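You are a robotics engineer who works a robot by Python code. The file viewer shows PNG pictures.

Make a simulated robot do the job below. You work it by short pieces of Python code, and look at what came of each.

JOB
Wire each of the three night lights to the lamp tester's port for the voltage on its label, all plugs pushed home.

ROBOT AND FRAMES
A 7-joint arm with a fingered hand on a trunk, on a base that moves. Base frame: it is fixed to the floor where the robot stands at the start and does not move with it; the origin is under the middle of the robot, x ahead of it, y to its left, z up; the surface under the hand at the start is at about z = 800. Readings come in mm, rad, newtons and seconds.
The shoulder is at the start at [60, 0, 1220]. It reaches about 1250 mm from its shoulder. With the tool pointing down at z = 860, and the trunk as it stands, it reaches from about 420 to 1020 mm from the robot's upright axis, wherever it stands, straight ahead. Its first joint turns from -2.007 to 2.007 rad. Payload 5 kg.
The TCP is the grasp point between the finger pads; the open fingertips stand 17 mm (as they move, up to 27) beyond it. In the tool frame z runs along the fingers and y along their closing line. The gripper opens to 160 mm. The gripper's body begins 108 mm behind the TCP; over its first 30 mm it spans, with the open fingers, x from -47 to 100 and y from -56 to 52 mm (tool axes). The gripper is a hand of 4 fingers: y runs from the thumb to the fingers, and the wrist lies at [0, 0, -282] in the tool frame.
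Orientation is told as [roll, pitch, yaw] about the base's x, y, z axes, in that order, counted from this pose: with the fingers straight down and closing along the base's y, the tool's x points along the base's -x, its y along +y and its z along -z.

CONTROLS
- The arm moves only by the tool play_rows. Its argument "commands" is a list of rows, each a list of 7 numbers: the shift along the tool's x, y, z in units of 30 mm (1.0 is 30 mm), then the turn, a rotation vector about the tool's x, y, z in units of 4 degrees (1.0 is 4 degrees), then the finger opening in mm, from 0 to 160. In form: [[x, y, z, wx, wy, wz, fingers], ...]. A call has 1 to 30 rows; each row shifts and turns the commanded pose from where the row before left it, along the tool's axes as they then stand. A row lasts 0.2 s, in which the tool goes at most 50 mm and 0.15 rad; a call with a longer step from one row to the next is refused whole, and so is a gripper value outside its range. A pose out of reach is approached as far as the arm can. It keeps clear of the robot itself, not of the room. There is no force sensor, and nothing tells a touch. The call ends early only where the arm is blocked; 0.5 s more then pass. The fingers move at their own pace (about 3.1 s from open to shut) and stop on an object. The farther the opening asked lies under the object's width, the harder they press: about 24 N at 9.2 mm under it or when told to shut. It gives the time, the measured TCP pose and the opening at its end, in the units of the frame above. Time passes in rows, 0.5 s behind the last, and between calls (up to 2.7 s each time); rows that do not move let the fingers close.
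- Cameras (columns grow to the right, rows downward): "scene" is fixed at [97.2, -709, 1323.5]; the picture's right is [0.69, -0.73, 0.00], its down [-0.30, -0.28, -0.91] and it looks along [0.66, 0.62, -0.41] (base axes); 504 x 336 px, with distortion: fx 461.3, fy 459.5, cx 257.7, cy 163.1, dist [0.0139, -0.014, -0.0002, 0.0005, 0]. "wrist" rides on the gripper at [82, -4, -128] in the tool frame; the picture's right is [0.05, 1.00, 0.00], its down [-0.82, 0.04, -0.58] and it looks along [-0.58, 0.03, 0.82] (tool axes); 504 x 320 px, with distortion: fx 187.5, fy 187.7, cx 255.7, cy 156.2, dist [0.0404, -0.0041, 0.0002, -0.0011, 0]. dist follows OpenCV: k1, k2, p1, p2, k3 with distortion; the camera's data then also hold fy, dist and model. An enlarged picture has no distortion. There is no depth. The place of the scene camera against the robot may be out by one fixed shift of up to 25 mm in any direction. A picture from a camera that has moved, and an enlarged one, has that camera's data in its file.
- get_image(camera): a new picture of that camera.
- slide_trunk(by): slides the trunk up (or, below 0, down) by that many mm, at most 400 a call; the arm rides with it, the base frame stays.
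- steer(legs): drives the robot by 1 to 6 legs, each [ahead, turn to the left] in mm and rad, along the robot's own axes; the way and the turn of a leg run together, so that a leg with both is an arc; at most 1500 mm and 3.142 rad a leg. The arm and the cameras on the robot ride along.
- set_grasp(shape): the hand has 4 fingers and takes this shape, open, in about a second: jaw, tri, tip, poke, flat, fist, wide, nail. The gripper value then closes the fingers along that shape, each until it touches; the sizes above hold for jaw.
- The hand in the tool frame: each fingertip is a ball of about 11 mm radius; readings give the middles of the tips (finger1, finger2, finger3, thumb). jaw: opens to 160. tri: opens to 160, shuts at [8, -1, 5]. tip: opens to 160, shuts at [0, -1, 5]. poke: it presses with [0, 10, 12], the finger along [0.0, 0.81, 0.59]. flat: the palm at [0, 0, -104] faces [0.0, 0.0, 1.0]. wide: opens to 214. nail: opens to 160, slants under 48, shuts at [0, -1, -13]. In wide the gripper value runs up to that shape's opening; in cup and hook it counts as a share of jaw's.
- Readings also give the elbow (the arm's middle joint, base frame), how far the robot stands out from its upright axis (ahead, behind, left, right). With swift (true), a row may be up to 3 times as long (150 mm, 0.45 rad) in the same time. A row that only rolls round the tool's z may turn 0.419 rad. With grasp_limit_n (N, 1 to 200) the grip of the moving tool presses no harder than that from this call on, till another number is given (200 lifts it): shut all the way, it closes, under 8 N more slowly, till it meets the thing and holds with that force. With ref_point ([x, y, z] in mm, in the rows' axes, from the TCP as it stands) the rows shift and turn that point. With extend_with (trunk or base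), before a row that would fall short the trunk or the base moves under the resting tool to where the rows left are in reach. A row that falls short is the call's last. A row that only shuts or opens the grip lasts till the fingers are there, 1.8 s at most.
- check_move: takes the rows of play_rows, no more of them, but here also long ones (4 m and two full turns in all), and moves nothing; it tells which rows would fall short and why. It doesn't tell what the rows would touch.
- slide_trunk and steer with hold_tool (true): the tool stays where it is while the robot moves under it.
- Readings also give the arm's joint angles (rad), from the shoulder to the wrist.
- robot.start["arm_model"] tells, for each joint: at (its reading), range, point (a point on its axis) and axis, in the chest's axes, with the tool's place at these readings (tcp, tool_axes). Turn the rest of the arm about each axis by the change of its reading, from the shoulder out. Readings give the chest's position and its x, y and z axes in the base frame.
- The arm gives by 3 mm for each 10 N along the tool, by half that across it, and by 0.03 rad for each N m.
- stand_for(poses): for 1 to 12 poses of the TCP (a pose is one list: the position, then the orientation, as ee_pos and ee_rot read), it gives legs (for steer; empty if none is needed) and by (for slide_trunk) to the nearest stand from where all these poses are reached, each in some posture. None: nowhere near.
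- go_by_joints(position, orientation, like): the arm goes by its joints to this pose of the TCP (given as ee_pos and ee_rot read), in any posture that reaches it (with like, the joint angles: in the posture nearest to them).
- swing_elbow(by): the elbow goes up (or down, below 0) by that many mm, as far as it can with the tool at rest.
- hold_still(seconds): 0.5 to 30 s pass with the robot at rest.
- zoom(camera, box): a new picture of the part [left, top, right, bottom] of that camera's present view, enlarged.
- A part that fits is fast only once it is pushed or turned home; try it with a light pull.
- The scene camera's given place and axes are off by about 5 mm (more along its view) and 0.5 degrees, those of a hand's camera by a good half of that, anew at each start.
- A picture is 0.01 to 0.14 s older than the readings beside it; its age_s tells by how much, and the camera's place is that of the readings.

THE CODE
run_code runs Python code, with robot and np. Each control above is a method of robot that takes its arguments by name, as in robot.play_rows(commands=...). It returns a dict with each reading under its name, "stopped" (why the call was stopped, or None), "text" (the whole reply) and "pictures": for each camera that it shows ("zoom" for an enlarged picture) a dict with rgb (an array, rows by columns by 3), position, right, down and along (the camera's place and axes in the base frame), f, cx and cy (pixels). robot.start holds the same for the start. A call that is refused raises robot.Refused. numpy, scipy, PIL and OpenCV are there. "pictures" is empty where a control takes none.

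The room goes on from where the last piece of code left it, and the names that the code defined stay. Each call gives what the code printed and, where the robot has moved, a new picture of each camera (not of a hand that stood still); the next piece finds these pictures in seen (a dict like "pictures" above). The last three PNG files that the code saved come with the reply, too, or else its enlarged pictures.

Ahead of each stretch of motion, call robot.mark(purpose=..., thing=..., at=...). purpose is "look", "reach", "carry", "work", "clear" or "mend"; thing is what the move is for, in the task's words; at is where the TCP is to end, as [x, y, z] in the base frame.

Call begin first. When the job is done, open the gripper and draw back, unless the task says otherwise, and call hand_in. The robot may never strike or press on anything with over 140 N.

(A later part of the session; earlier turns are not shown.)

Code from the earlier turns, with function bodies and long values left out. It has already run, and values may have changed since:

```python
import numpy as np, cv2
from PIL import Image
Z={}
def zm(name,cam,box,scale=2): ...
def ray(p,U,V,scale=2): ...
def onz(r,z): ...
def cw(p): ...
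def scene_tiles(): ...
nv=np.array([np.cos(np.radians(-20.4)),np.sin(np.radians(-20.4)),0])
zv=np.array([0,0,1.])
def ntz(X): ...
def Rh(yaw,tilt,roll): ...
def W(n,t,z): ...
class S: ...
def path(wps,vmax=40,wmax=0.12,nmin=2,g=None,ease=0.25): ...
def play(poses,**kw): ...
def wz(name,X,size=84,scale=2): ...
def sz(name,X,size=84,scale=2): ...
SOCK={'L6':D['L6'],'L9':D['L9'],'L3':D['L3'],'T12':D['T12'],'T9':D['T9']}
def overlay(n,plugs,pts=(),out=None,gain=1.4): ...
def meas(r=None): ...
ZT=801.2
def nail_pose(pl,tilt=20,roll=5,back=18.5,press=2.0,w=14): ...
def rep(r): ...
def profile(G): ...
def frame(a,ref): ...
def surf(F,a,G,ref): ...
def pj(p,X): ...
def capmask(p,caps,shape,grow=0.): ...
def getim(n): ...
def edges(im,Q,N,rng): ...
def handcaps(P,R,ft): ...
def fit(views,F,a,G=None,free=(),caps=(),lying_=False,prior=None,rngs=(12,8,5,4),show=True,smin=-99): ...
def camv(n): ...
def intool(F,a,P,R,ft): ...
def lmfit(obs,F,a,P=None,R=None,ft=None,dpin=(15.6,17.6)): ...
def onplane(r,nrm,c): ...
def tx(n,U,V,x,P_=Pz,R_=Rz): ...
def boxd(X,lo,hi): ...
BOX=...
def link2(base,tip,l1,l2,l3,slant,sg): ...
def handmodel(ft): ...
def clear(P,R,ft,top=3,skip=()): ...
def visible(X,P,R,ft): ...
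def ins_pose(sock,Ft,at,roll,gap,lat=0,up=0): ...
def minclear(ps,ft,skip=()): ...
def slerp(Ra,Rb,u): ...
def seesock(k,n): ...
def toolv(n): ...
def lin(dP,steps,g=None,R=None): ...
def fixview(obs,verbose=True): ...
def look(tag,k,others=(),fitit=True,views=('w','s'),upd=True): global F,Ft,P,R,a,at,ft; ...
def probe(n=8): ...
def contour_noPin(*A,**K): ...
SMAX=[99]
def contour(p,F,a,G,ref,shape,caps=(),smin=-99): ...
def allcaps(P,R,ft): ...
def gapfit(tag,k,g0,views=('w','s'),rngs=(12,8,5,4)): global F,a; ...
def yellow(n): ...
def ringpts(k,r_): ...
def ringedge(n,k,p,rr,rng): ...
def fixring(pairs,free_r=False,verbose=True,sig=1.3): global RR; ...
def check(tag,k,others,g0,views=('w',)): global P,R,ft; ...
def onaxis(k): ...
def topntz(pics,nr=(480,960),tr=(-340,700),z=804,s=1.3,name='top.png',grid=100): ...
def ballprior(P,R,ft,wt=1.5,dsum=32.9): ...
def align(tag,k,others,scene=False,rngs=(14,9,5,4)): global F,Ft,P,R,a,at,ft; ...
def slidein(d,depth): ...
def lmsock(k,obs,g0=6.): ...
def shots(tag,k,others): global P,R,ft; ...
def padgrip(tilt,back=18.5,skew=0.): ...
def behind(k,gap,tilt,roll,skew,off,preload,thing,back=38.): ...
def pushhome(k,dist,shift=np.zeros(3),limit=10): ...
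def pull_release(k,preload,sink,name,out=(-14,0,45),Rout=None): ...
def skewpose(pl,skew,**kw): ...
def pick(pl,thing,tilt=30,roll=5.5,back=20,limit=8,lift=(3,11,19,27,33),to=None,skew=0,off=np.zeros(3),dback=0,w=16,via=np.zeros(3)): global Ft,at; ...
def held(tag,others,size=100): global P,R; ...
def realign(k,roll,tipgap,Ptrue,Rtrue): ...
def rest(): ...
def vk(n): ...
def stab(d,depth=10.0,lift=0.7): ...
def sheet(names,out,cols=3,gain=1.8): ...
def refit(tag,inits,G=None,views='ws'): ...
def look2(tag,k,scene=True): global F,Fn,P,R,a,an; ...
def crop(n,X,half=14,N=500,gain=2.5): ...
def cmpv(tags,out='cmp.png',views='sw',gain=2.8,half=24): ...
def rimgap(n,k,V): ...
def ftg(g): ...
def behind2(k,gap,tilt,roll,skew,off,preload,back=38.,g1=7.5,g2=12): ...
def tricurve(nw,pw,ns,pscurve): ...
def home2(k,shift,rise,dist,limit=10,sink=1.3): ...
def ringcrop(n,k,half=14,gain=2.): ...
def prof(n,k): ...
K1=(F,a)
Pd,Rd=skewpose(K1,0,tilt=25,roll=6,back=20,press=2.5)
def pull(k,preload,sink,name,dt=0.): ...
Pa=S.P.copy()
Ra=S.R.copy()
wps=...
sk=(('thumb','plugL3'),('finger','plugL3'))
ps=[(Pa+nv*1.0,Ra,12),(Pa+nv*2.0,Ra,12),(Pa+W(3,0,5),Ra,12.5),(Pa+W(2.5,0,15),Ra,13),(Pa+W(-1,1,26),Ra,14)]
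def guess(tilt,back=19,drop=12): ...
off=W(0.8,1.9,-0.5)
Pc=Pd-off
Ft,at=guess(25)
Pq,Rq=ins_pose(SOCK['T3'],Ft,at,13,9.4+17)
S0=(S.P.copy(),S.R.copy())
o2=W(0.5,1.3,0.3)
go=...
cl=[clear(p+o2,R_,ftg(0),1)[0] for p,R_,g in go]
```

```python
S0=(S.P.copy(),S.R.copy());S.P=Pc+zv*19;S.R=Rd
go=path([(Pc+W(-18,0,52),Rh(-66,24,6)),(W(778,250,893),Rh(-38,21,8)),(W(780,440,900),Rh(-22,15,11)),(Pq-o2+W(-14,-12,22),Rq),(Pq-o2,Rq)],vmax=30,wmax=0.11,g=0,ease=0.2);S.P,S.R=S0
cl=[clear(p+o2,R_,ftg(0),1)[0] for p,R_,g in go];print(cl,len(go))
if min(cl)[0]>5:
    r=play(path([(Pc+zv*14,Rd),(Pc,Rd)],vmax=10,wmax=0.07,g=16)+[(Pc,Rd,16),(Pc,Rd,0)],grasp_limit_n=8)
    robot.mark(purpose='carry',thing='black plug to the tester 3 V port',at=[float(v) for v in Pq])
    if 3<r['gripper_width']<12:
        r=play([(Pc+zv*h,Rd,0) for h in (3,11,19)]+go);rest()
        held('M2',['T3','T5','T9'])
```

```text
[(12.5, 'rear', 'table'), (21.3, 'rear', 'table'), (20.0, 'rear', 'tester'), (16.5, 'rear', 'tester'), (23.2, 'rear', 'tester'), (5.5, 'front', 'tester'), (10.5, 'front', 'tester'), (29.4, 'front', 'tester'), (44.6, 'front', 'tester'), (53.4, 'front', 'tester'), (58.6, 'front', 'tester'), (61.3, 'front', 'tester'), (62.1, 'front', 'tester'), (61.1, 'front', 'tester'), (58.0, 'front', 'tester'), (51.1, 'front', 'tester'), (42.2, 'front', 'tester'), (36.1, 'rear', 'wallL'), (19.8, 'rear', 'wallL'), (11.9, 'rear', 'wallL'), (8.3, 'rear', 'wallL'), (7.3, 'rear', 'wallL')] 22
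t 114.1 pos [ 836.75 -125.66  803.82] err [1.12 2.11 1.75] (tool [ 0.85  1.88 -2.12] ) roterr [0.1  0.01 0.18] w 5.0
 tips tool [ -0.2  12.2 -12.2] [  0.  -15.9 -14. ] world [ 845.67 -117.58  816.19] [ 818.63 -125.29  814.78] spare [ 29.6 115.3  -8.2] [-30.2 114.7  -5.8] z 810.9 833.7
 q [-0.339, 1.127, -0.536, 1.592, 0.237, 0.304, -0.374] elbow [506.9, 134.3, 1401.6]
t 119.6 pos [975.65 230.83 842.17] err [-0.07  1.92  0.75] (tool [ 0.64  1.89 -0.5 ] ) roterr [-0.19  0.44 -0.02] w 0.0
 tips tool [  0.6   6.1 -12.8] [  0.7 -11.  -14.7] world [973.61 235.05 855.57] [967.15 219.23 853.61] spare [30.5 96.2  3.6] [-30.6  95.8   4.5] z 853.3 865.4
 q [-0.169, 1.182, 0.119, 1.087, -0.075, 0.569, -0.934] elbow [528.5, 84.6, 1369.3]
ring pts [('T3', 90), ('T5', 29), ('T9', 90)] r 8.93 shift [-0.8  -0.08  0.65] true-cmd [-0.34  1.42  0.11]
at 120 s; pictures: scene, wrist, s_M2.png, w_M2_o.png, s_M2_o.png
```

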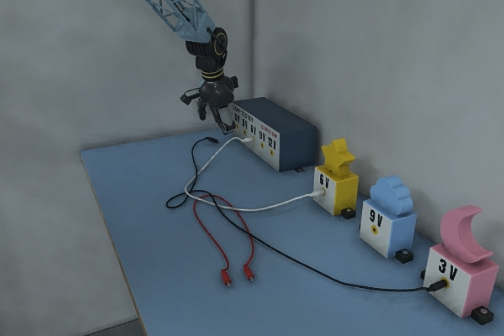

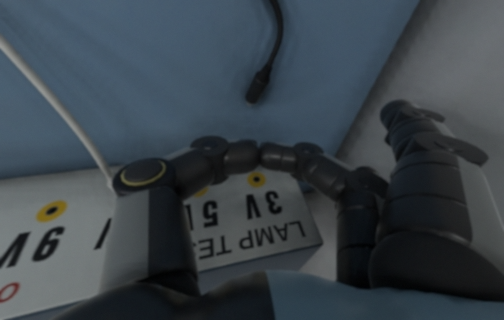

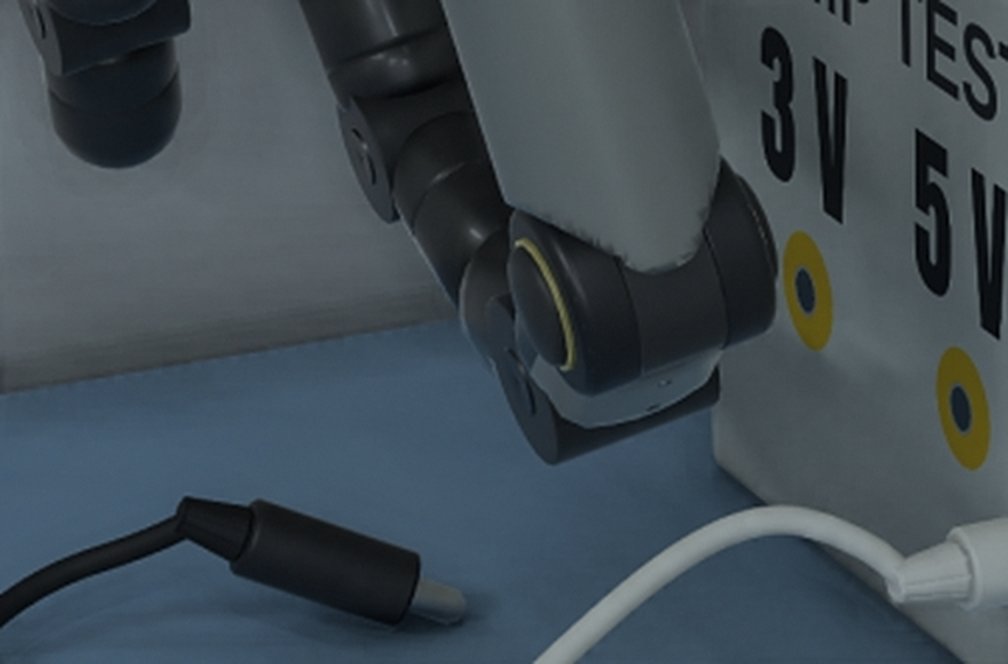

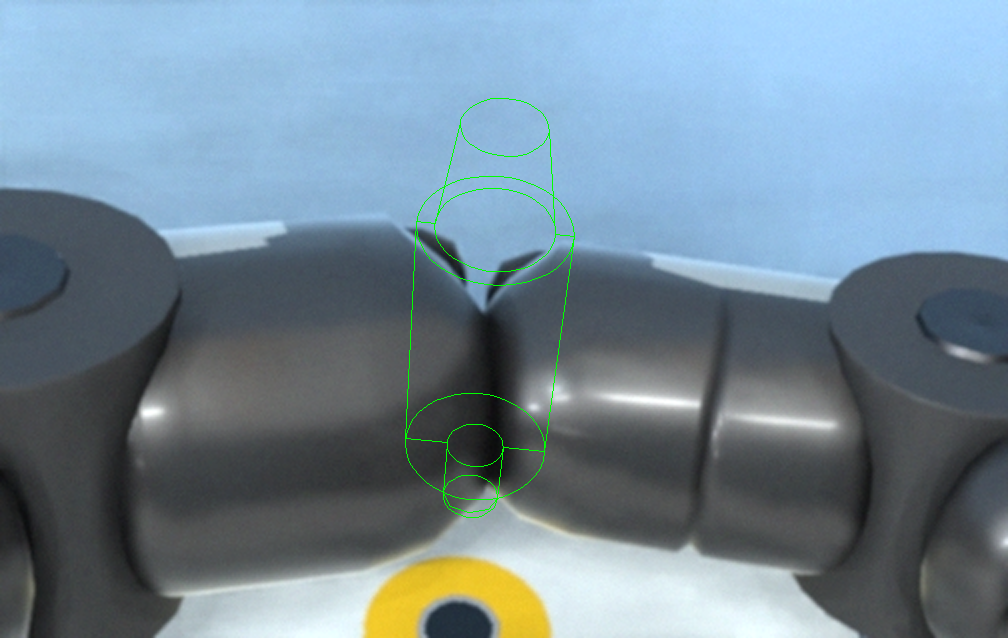

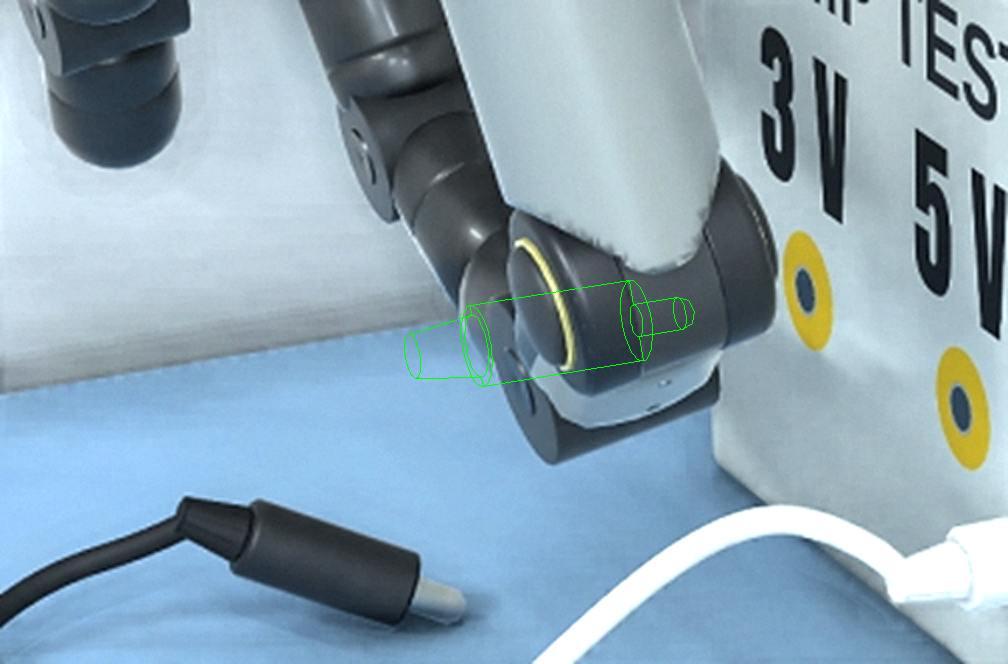

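```python
X0=onz(ray(camv('s_M2'),330,560),812)
wz('w_M3',X0,size=84);sz('s_M3',X0,size=44)
topntz(scene_tiles())
zm('s_mid3','scene',[150,120,290,213])
Image.open('w_M3.png').save('z.png')
```

```text
at 120 s; pictures: top.png, s_mid3.png, z.png
```

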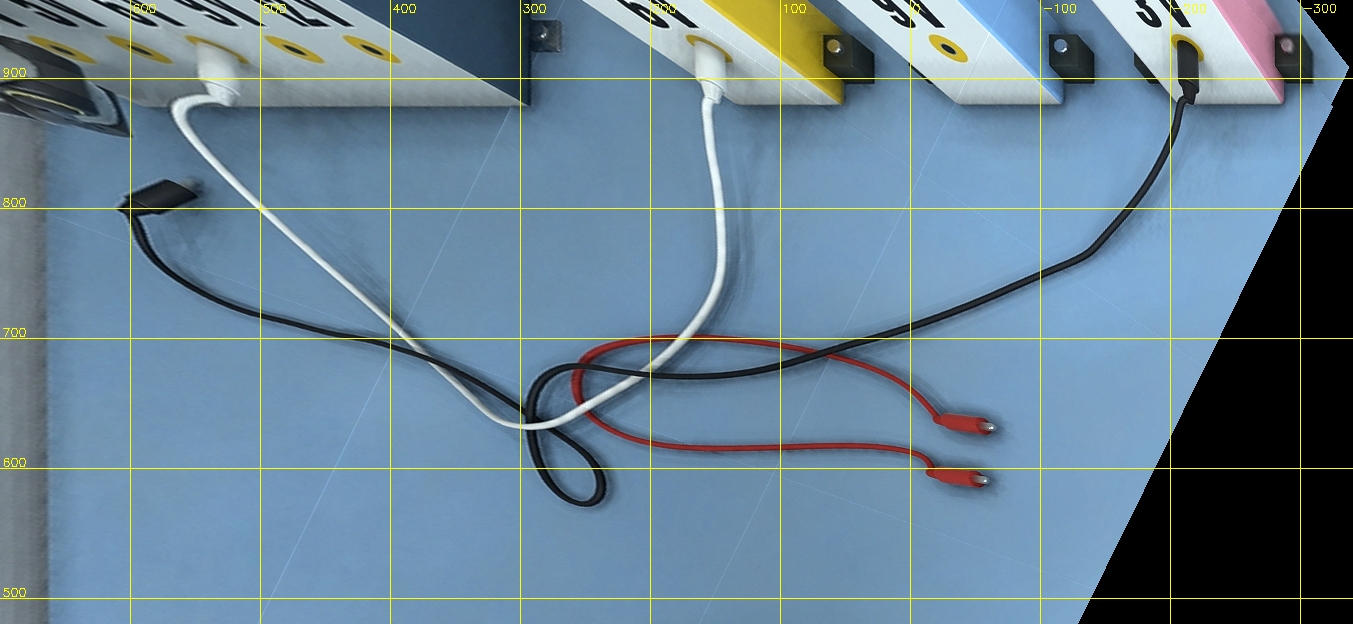

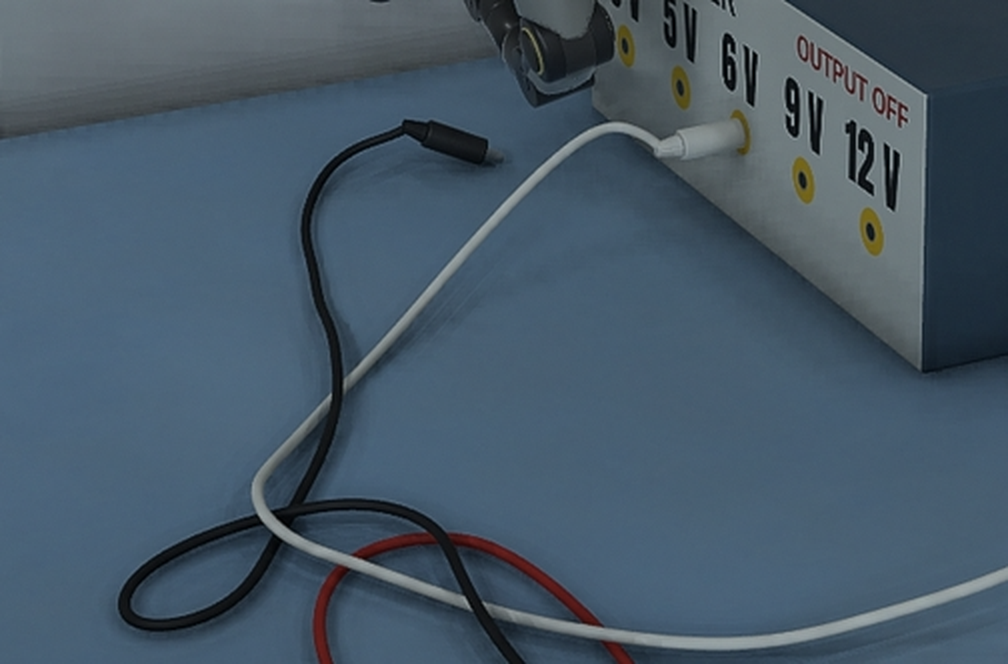

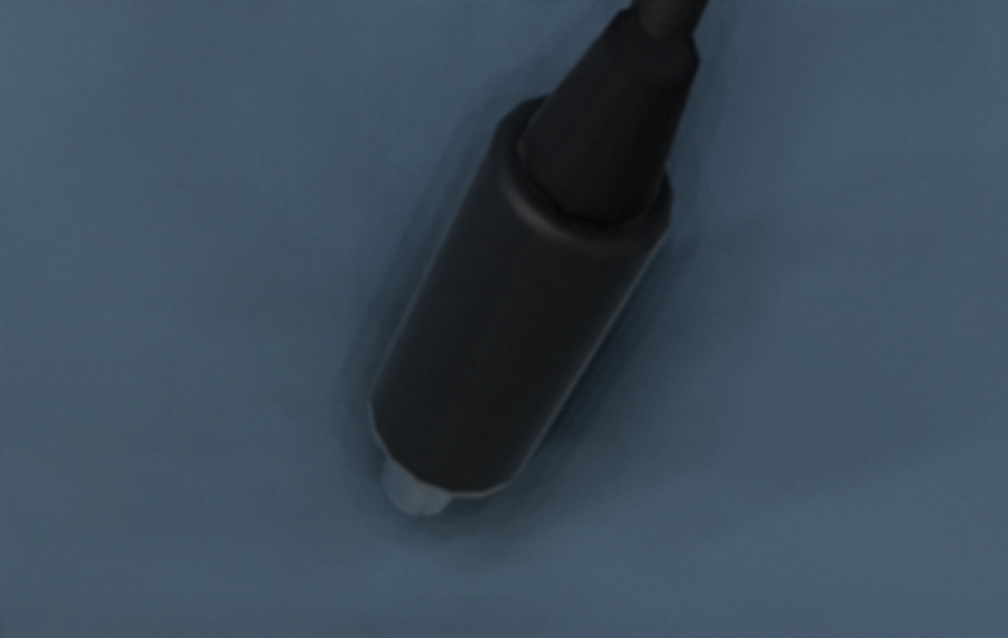

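```python
Image.open('s_M3.png').save('z.png')
F=tri2=None
obs=[('w_M3','boot',655,45),('w_M3','back',585,175),('w_M3','tip',415,485),('s_M2','boot',183,515),('s_M2','back',250,537),('s_M2','tip',448,603),('s_M2','front',410,588)]
a0=W(0.8,-0.35,-0.4);a0/=np.linalg.norm(a0)
F,a=lmfit(obs,W(810,555,807),a0);print(ntz(F),ntz(a))
SMAX[0]=99
F,a,_=fit(['w_M3','s_M3'],F,a,rngs=(12,8,5,4));print(ntz(F),ntz(a),'pinch20',ntz(F-a*20),'boot',ntz(F-a*36),'tip',ntz(F+a*6.8))
K1b=(F,a)
```

```text
lm res [ 0.1  0.8 -0.4  1.   0.1  0.8 -1.9  1.1 -2.   0.8  0.1  0.3 -1.8  0.9]
[813.41 554.12 806.39] [ 0.89 -0.23 -0.4 ]
fit med res 0.56 F [955.25 236.32 806.43] yaw -33.4 pitch -24.8 {}
[812.97 554.48 806.43] [ 0.88 -0.2  -0.42] pinch20 [795.27 558.55 814.81] boot [781.11 561.81 821.52] tip [818.98 553.09 803.58]
at 120 s; pictures: z.png, w_M3_f.png, s_M3_f.png
```

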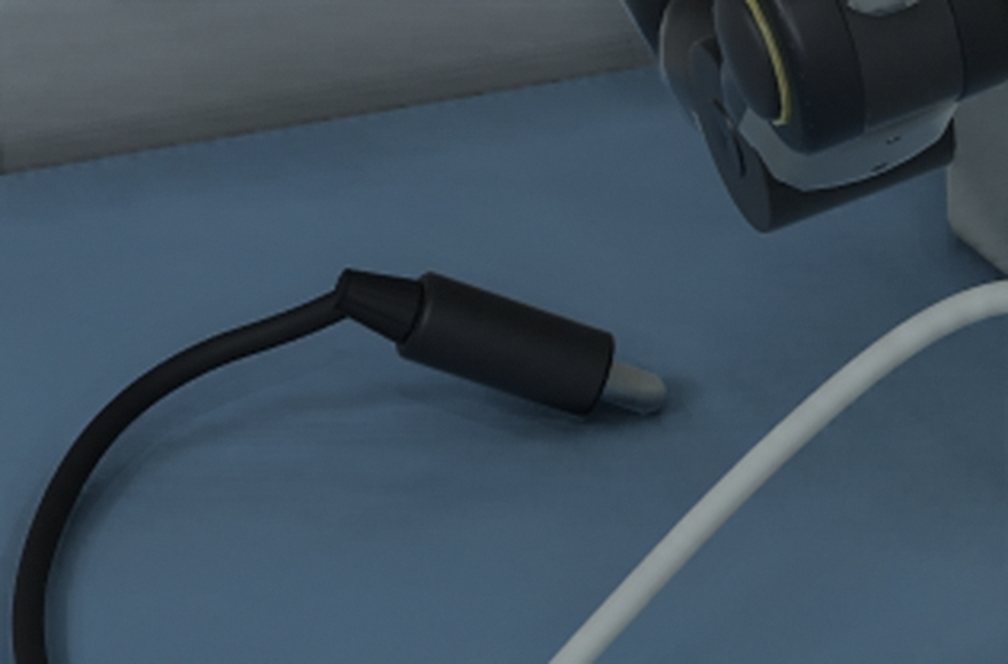

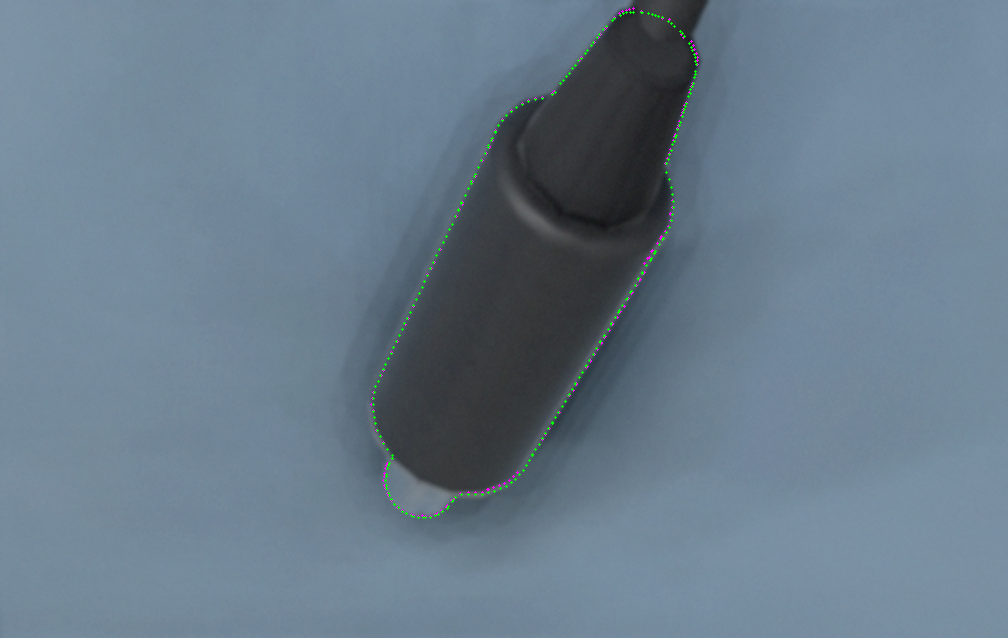

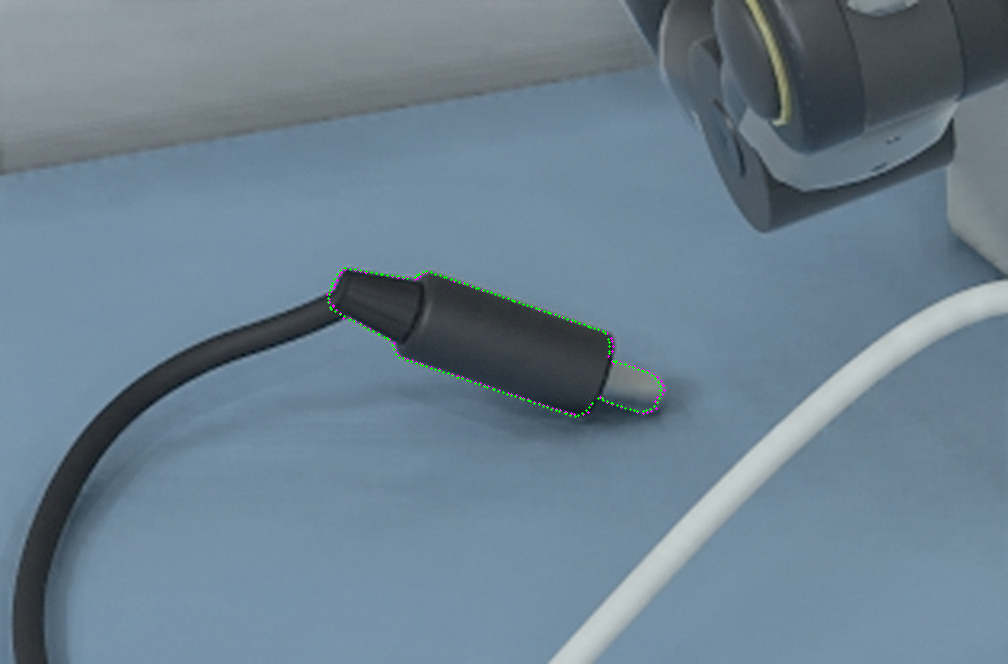

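```python
zm('w_wall','wrist',[304,0,504,127]);zm('w_wall2','wrist',[270,200,400,283]);zm('s_wall','scene',[180,20,330,120])
for n in ('w_wall','w_wall2','s_wall'):
    im=Z[n]['rgb'].astype(float);g=im.mean(2);lo,hi=np.percentile(g,[20,99.5]);Image.fromarray(np.clip((im-lo)/(hi-lo)*255,0,255).astype(np.uint8)).resize((im.shape[1]*2,im.shape[0]*2),Image.BICUBIC).save(n+'.png')
print(ntz(camv('w_wall')['position']))
```

```text
[727.75 524.28 944.48]
at 120 s; pictures: w_wall.png, w_wall2.png, s_wall.png
```

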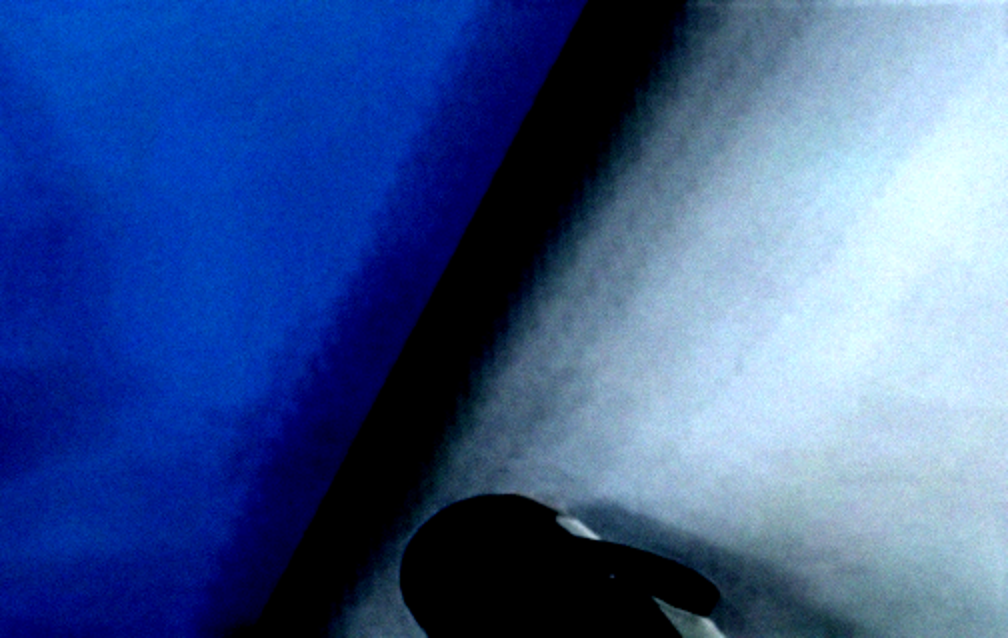

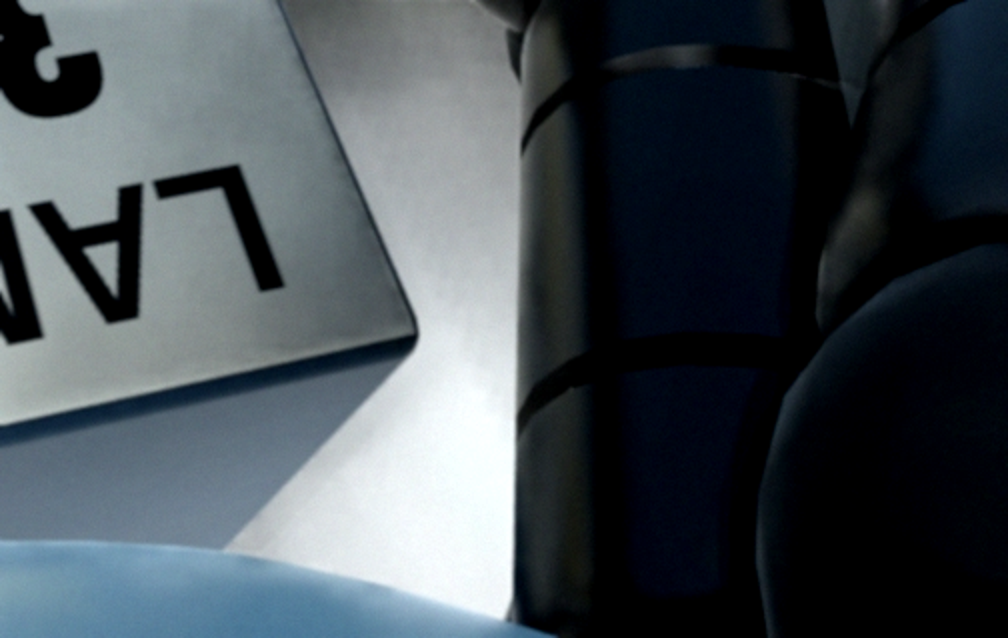

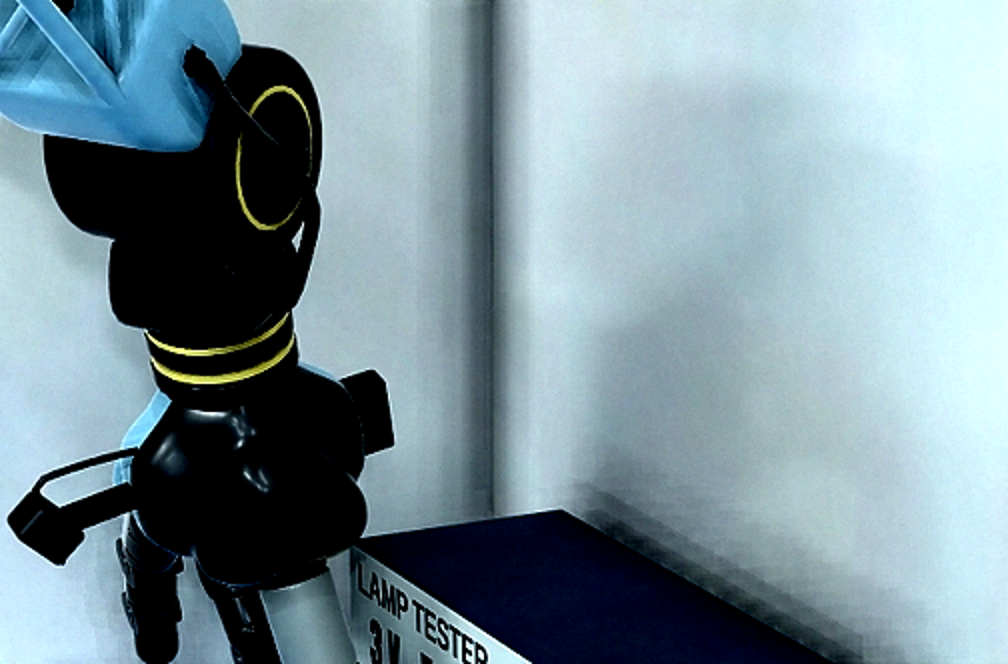

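```python
for u in ((588,0),(420,330),(260,625)): print('edge wrist',ntz(onz(ray(camv('w_wall'),*u),ZT)))
for u in ((5,173),(640,70)): print('edge scene',ntz(onz(ray(camv('s_M3'),*u),ZT)))
o,d=ray(camv('s_wall'),492,300);o_,d_=ntz(o),ntz(d)
for n_ in (995,1003,1010,1020,1030): print(n_,(o_+d_*(n_-o_[0])/d_[0]).round(1))
p=robot.get_image(camera='scene')['pictures']['scene']
zm('s_back','scene',[300,150,400,217]);zm('s_back2','scene',[404,220,504,287]);zm('s_left','scene',[50,120,150,187])
```

```text
edge wrist [749.19 671.91 801.2 ]
edge wrist [794.62 673.5  801.2 ]
edge wrist [860.11 673.15 801.2 ]
edge scene [772.59 671.78 801.2 ]
edge scene [866.49 671.17 801.2 ]
995 [995.  682.8 989.5]
1003 [1003.   699.3  985.4]
1010 [1010.   713.8  981.8]
1020 [1020.   734.6  976.6]
1030 [1030.   755.3  971.5]
at 120 s; pictures: s_back.png, s_back2.png, s_left.png
```

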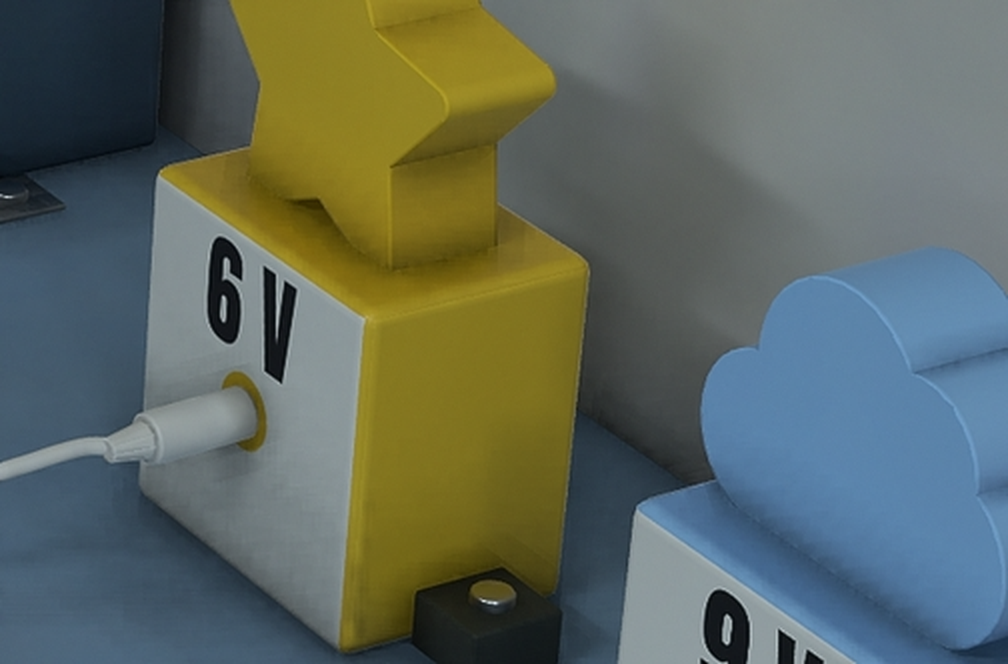

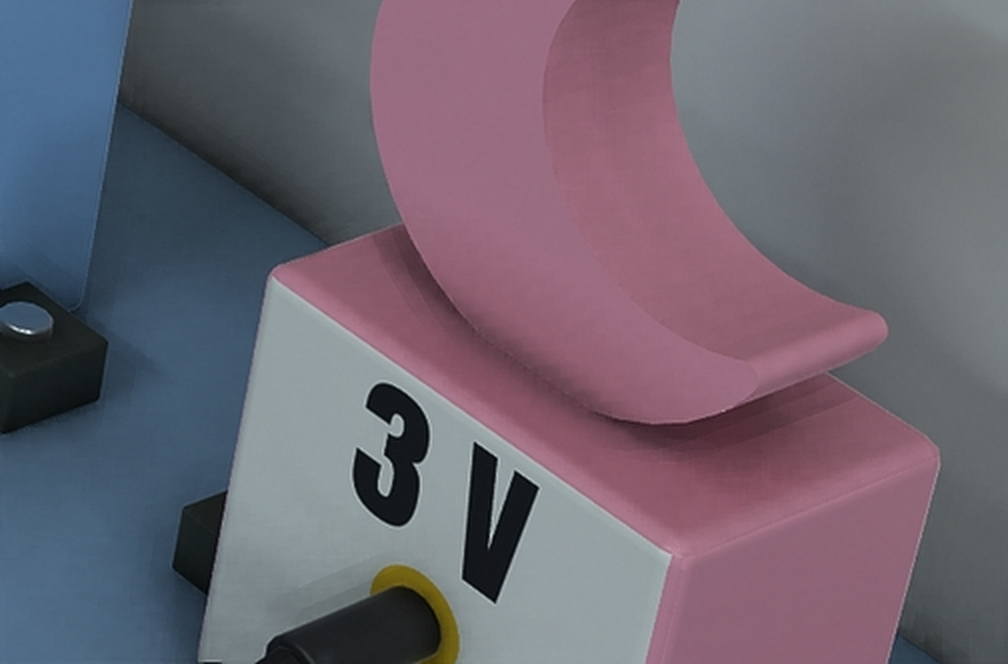

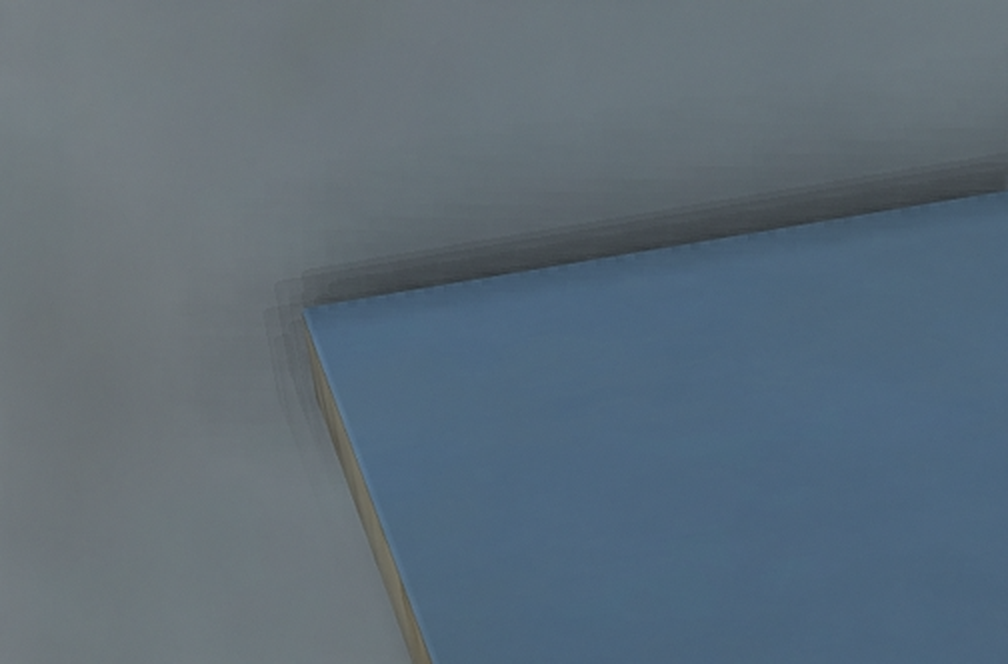

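```python
for n,u in (('s_back',(580,412)),('s_back',(680,485)),('s_back',(162,125)),('s_back2',(120,102)),('s_back2',(327,243)),('s_back2',(930,660)),('s_left',(305,310))): print(n,ntz(onz(ray(camv(n),*u),ZT)))
# the present spare fingers
P,R=meas();print([ntz(P+R@np.array(S.last['fingertips'][i])).round(1) for i in (0,2)])
zm('s_sp','scene',[180,85,240,125]);zm('w_sp','wrist',[360,70,504,161])
for n in ('s_sp','w_sp'):
    im=Z[n]['rgb'].astype(float);g=im.mean(2);lo,hi=np.percentile(g,[10,99.5]);Image.fromarray(np.clip((im-lo)/(hi-lo)*255,0,255).astype(np.uint8)).resize((im.shape[1]*2,im.shape[0]*2),Image.BICUBIC).save(n+'.png')
```

```text
s_back [997.89 122.43 801.2 ]
s_back [996.52  83.07 801.2 ]
s_back [998.13 306.89 801.2 ]
s_back2 [998.62 -63.77 801.2 ]
s_back2 [ 998.79 -120.13  801.2 ]
s_back2 [ 997.79 -258.02  801.2 ]
s_left [440.23 667.61 801.2 ]
[array([805.2, 652.6, 853.3]), array([865. , 649.3, 865.4])]
at 120 s; pictures: s_sp.png, w_sp.png
```

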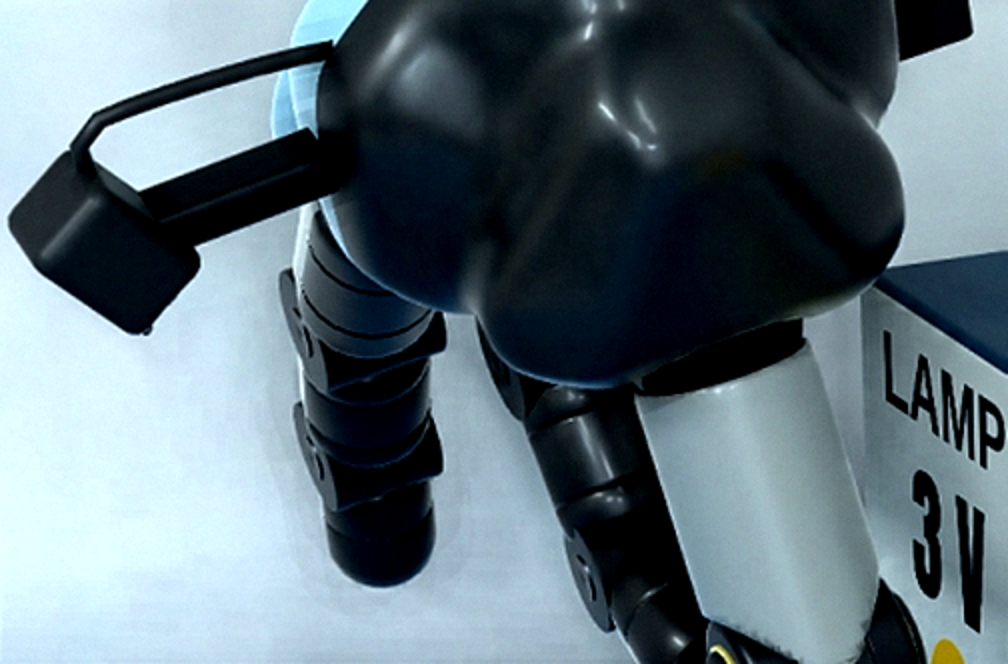

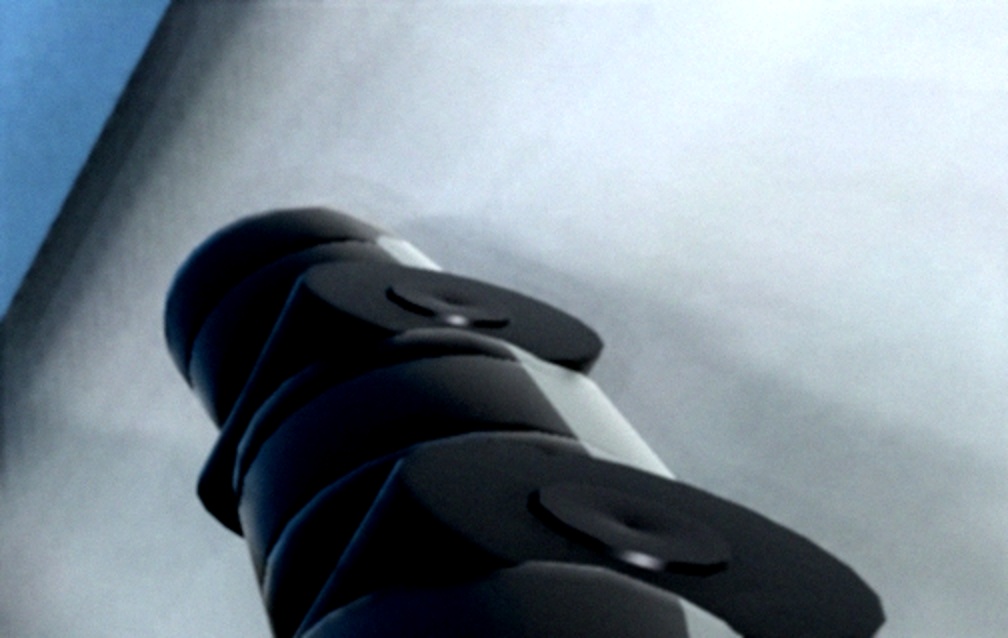

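```python
BOX['wallL']=([300,689,0],[1100,800,2000]);BOX['table']=([400,-700,700],[998,672,801.2])
def padpose(pl,tilt,roll,skew=0,back=21,below=1.0):
    F_,a_=pl;yaw=np.degrees(np.arctan2(a_[1],a_[0]))+skew;R=Rh(yaw,tilt,roll);c=F_-a_*back
    P=c-R@np.array([0,-1.0,-12.7+below]);return P,R,R.T@(F_-P),R.T@a_
for tilt,roll,skew in ((-8,7.5,0),(-8,7.5,6),(-8,10,6),(-8,10,12),(-8,13,6),(-8,13,12),(-3,10,12)):
    Pd,Rd,Ft_,at_=padpose(K1b,tilt,roll,skew)
    print(tilt,roll,skew,ntz(Pd).round(1),at_.round(2),clear(Pd,Rd,ftg(15),4))
```

```text
-8 7.5 0 [793.4 561.6 803.9] [-0.96 -0.05  0.29] [(-8.1, 'rear', 'wallL'), (0.7, 'thumb', 'table'), (4.2, 'front', 'wallL'), (5.4, 'finger', 'table')]
-8 7.5 6 [793.1 561.4 803.9] [-0.95 -0.15  0.27] [(-7.3, 'rear', 'wallL'), (-1.2, 'front', 'wallL'), (0.7, 'thumb', 'table'), (5.4, 'finger', 'table')]
-8 10 6 [793.1 561.9 804. ] [-0.95 -0.17  0.27] [(-6.1, 'rear', 'wallL'), (-0.5, 'thumb', 'table'), (-0.4, 'front', 'wallL'), (6.2, 'finger', 'table')]
-8 10 12 [792.8 561.8 804. ] [-0.93 -0.26  0.25] [(-4.4, 'front', 'wallL'), (-4.0, 'rear', 'wallL'), (-0.5, 'thumb', 'table'), (6.2, 'finger', 'table')]
-8 13 6 [793.2 562.5 804.2] [-0.95 -0.19  0.26] [(-4.4, 'rear', 'wallL'), (-2.8, 'thumb', 'table'), (0.9, 'front', 'wallL'), (7.2, 'finger', 'table')]
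-8 13 12 [792.8 562.4 804.2] [-0.93 -0.28  0.24] [(-3.1, 'front', 'wallL'), (-2.8, 'thumb', 'table'), (-2.2, 'rear', 'wallL'), (7.2, 'finger', 'table')]
-3 10 12 [793.8 561.8 803.9] [-0.91 -0.26  0.33] [(-4.4, 'rear', 'wallL'), (-3.9, 'front', 'wallL'), (-0.4, 'thumb', 'table'), (6.2, 'finger', 'table')]
at 120 s; pictures: none, as the robot has not moved
```

```python
Pd,Rd,Ft,at=padpose(K1b,-8,9,0,back=21,below=1.0)
off=W(0,1.4,0.2)
print(ntz(Pd),at,clear(Pd,Rd,ftg(16),4))
robot.mark(purpose='mend',thing='black plug that slipped out before the tester 3 V port',at=[float(v) for v in Pd])
go=path([(S.P+W(-24,0,-1),slerp(S.R,Rd,.45)),(Pd-off+zv*21,Rd)],vmax=11,wmax=0.08,g=lambda u:0 if u<.55 else 16)
print([clear(p+off,R_,ftg(g if g else -8),1)[0] for p,R_,g in go])
r=play(go);rest()
wz('w_M4',K1b[0]-K1b[1]*16,size=84);sz('s_M4',K1b[0]-K1b[1]*16,size=44)
overlay('w_M4',[K1b],gain=2.);overlay('s_M4',[K1b],gain=2.)
```

```text
[793.43 561.85 803.95] [-0.96 -0.07  0.28] [(-7.8, 'rear', 'wallL'), (0.1, 'thumb', 'table'), (4.3, 'front', 'wallL'), (6.0, 'finger', 'table')]
[(18.7, 'front', 'tester'), (21.4, 'front', 'tester'), (23.7, 'front', 'tester'), (-2.1, 'rear', 'wallL'), (-4.5, 'rear', 'wallL'), (-6.9, 'rear', 'wallL'), (-7.8, 'rear', 'wallL')]
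t 121.5 pos [940.11 248.66 826.27] err [ 1.09 -0.07  1.52] (tool [-0.75  0.78 -1.53] ) roterr [ 0.13 -0.11  0.26] w 15.4
 tips tool [ -0.3  17.7 -12.1] [ -0.1 -20.7 -13. ] world [950.27 260.63 840.87] [929.43 228.79 835.66] spare [ 29.9 120.4 -11.3] [-29.3 125.  -15. ] z 860.6 856.8
 q [-0.14, 1.318, 0.187, 0.813, 0.038, 1.005, -0.838] elbow [547.2, 75.9, 1302.8]
at 121 s; pictures: scene, wrist, s_M4.png, w_M4_o.png, s_M4_o.png
```

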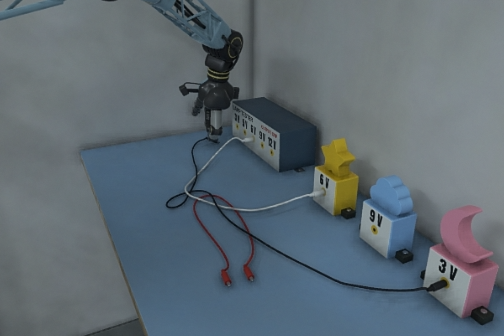

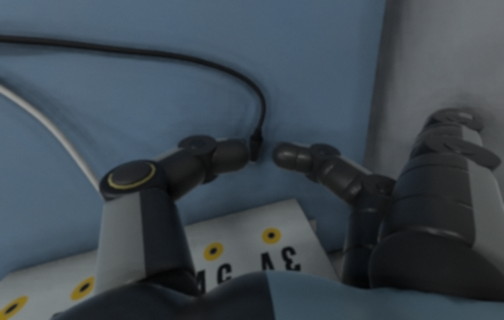

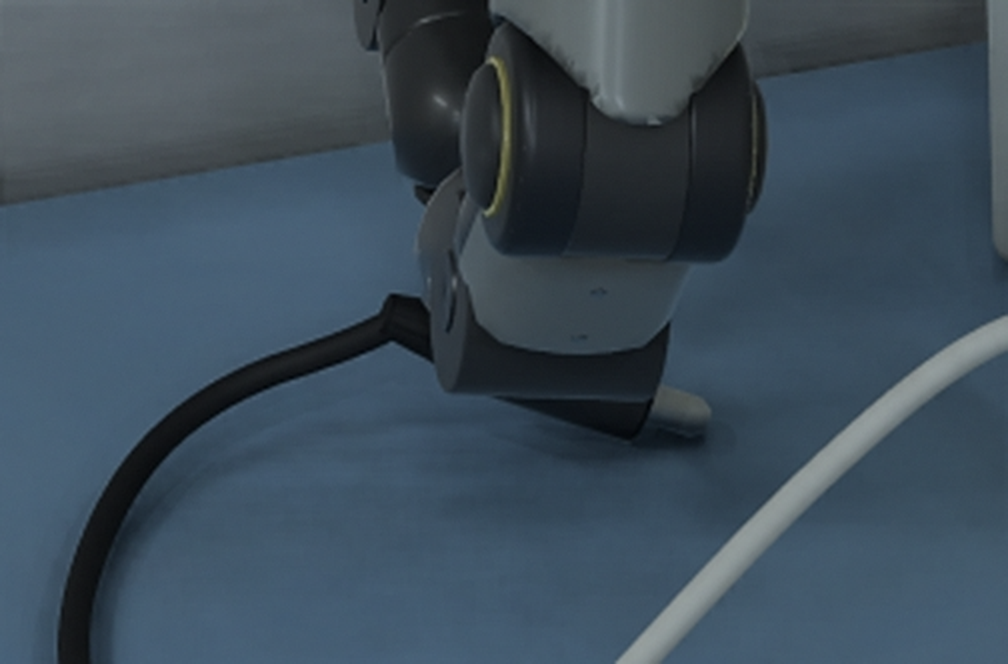

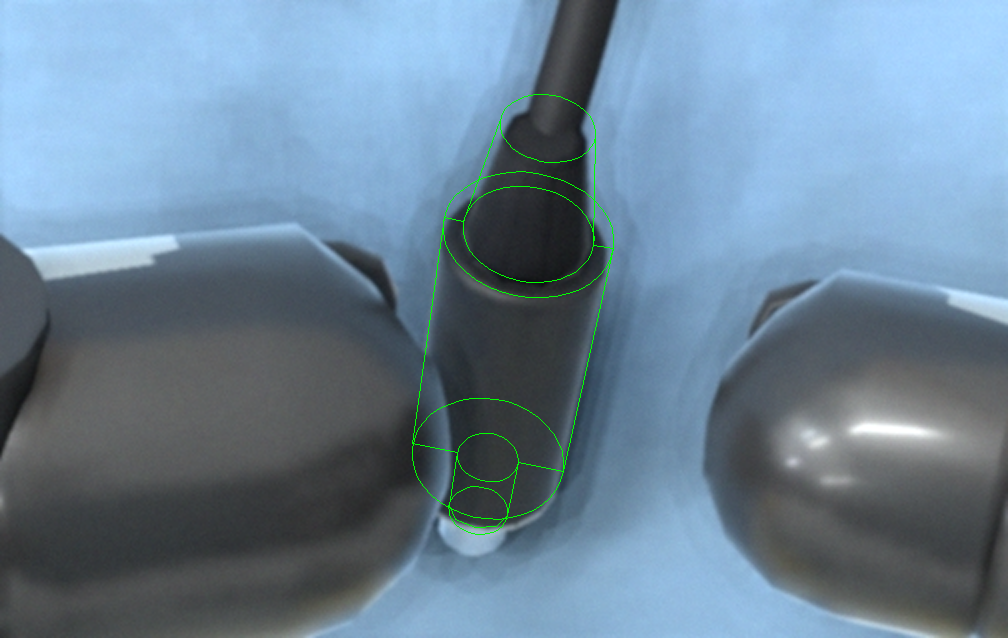

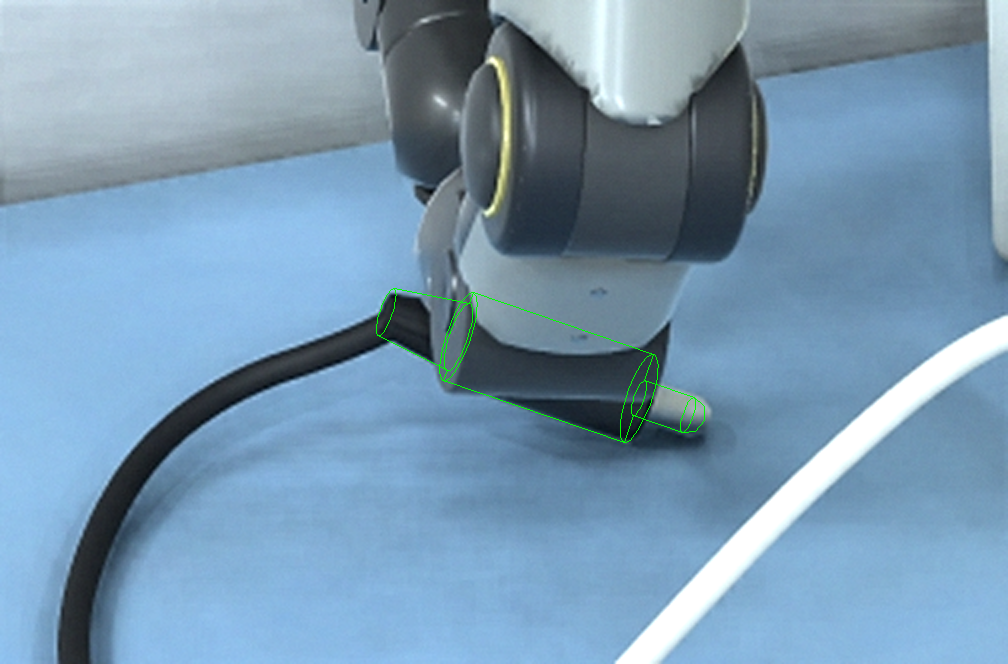

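```python
BOX['wallL']=([300,691,0],[1100,800,2000])
P,R=toolv('w_M4');ftn=S.last['fingertips']
pri=lambda F2,a2: np.r_[np.full(20,(F2[2]-K1b[0][2])*2),np.full(20,(a2[2]-K1b[1][2])*60)]
F,a,_=fit(['w_M4'],K1b[0]+R@np.array([-1.3,-.4,0]),K1b[1],caps=handcaps(P,R,ftn),prior=pri,rngs=(12,8,5,4),show=False)
dl=F-a*21-(K1b[0]-K1b[1]*21);print('seen - known',ntz(dl))
tc=P-dl-S.P;print('true-cmd',ntz(tc))
tc[2]=0.8
Pc=Pd-tc-Rd[:,1]*0.6
Pq,Rq=ins_pose(SOCK['T3'],Ft,at,15,9.4+15);o2=W(-0.3,1.4,0.2)
print(ntz(Pq),clear(Pq,Rq,ftg(-8),3),clear(Pq+nv*24.4,Rq,ftg(-3),4))
r=play(path([(Pc+zv*10,Rd),(Pc,Rd)],vmax=8,wmax=0.07,g=16)+[(Pc,Rd,16),(Pc,Rd,0)],grasp_limit_n=10);rest()
P,R=meas();wz('w_M5',P+R@np.array([-3,0,-12]),size=84);overlay('w_M5',[(P+R@Ft,R@at)],gain=2.)
```

```text
fit med res 0.4 F [956.32 235.48 806.27] yaw -33.5 pitch -24.4 {}
seen - known [ 1.24 -0.37 -0.3 ]
true-cmd [-0.19  0.69  1.82]
[836.63 558.33 832.4 ] [(21.5, 'thumb', 'plugT6'), (22.3, 'front', 'tester'), (24.6, 'thumb', 'table')] [(4.5, 'front', 'tester'), (5.8, 'thumb', 'tester'), (10.8, 'finger', 'tester'), (17.7, 'thumb', 'plugT6')]
t 123.9 pos [938.96 249.64 802.82] err [-0.16  0.8  -0.23] (tool [0.52 0.54 0.4 ] ) roterr [0.03 0.12 0.17] w 7.6
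 tips tool [  0.3  12.9 -11.9] [ -0.8 -17.4 -13.9] world [946.09 258.   816.51] [930.69 231.97 813.59] spare [ 29.8 106.4  -1.6] [-30.3 107.   -1.6] z 825.1 816.8
 q [-0.143, 1.354, 0.185, 0.789, 0.037, 0.997, -0.838] elbow [549.8, 80.4, 1286.0]
at 124 s; pictures: scene, wrist, w_M5.png, w_M5_o.png
```

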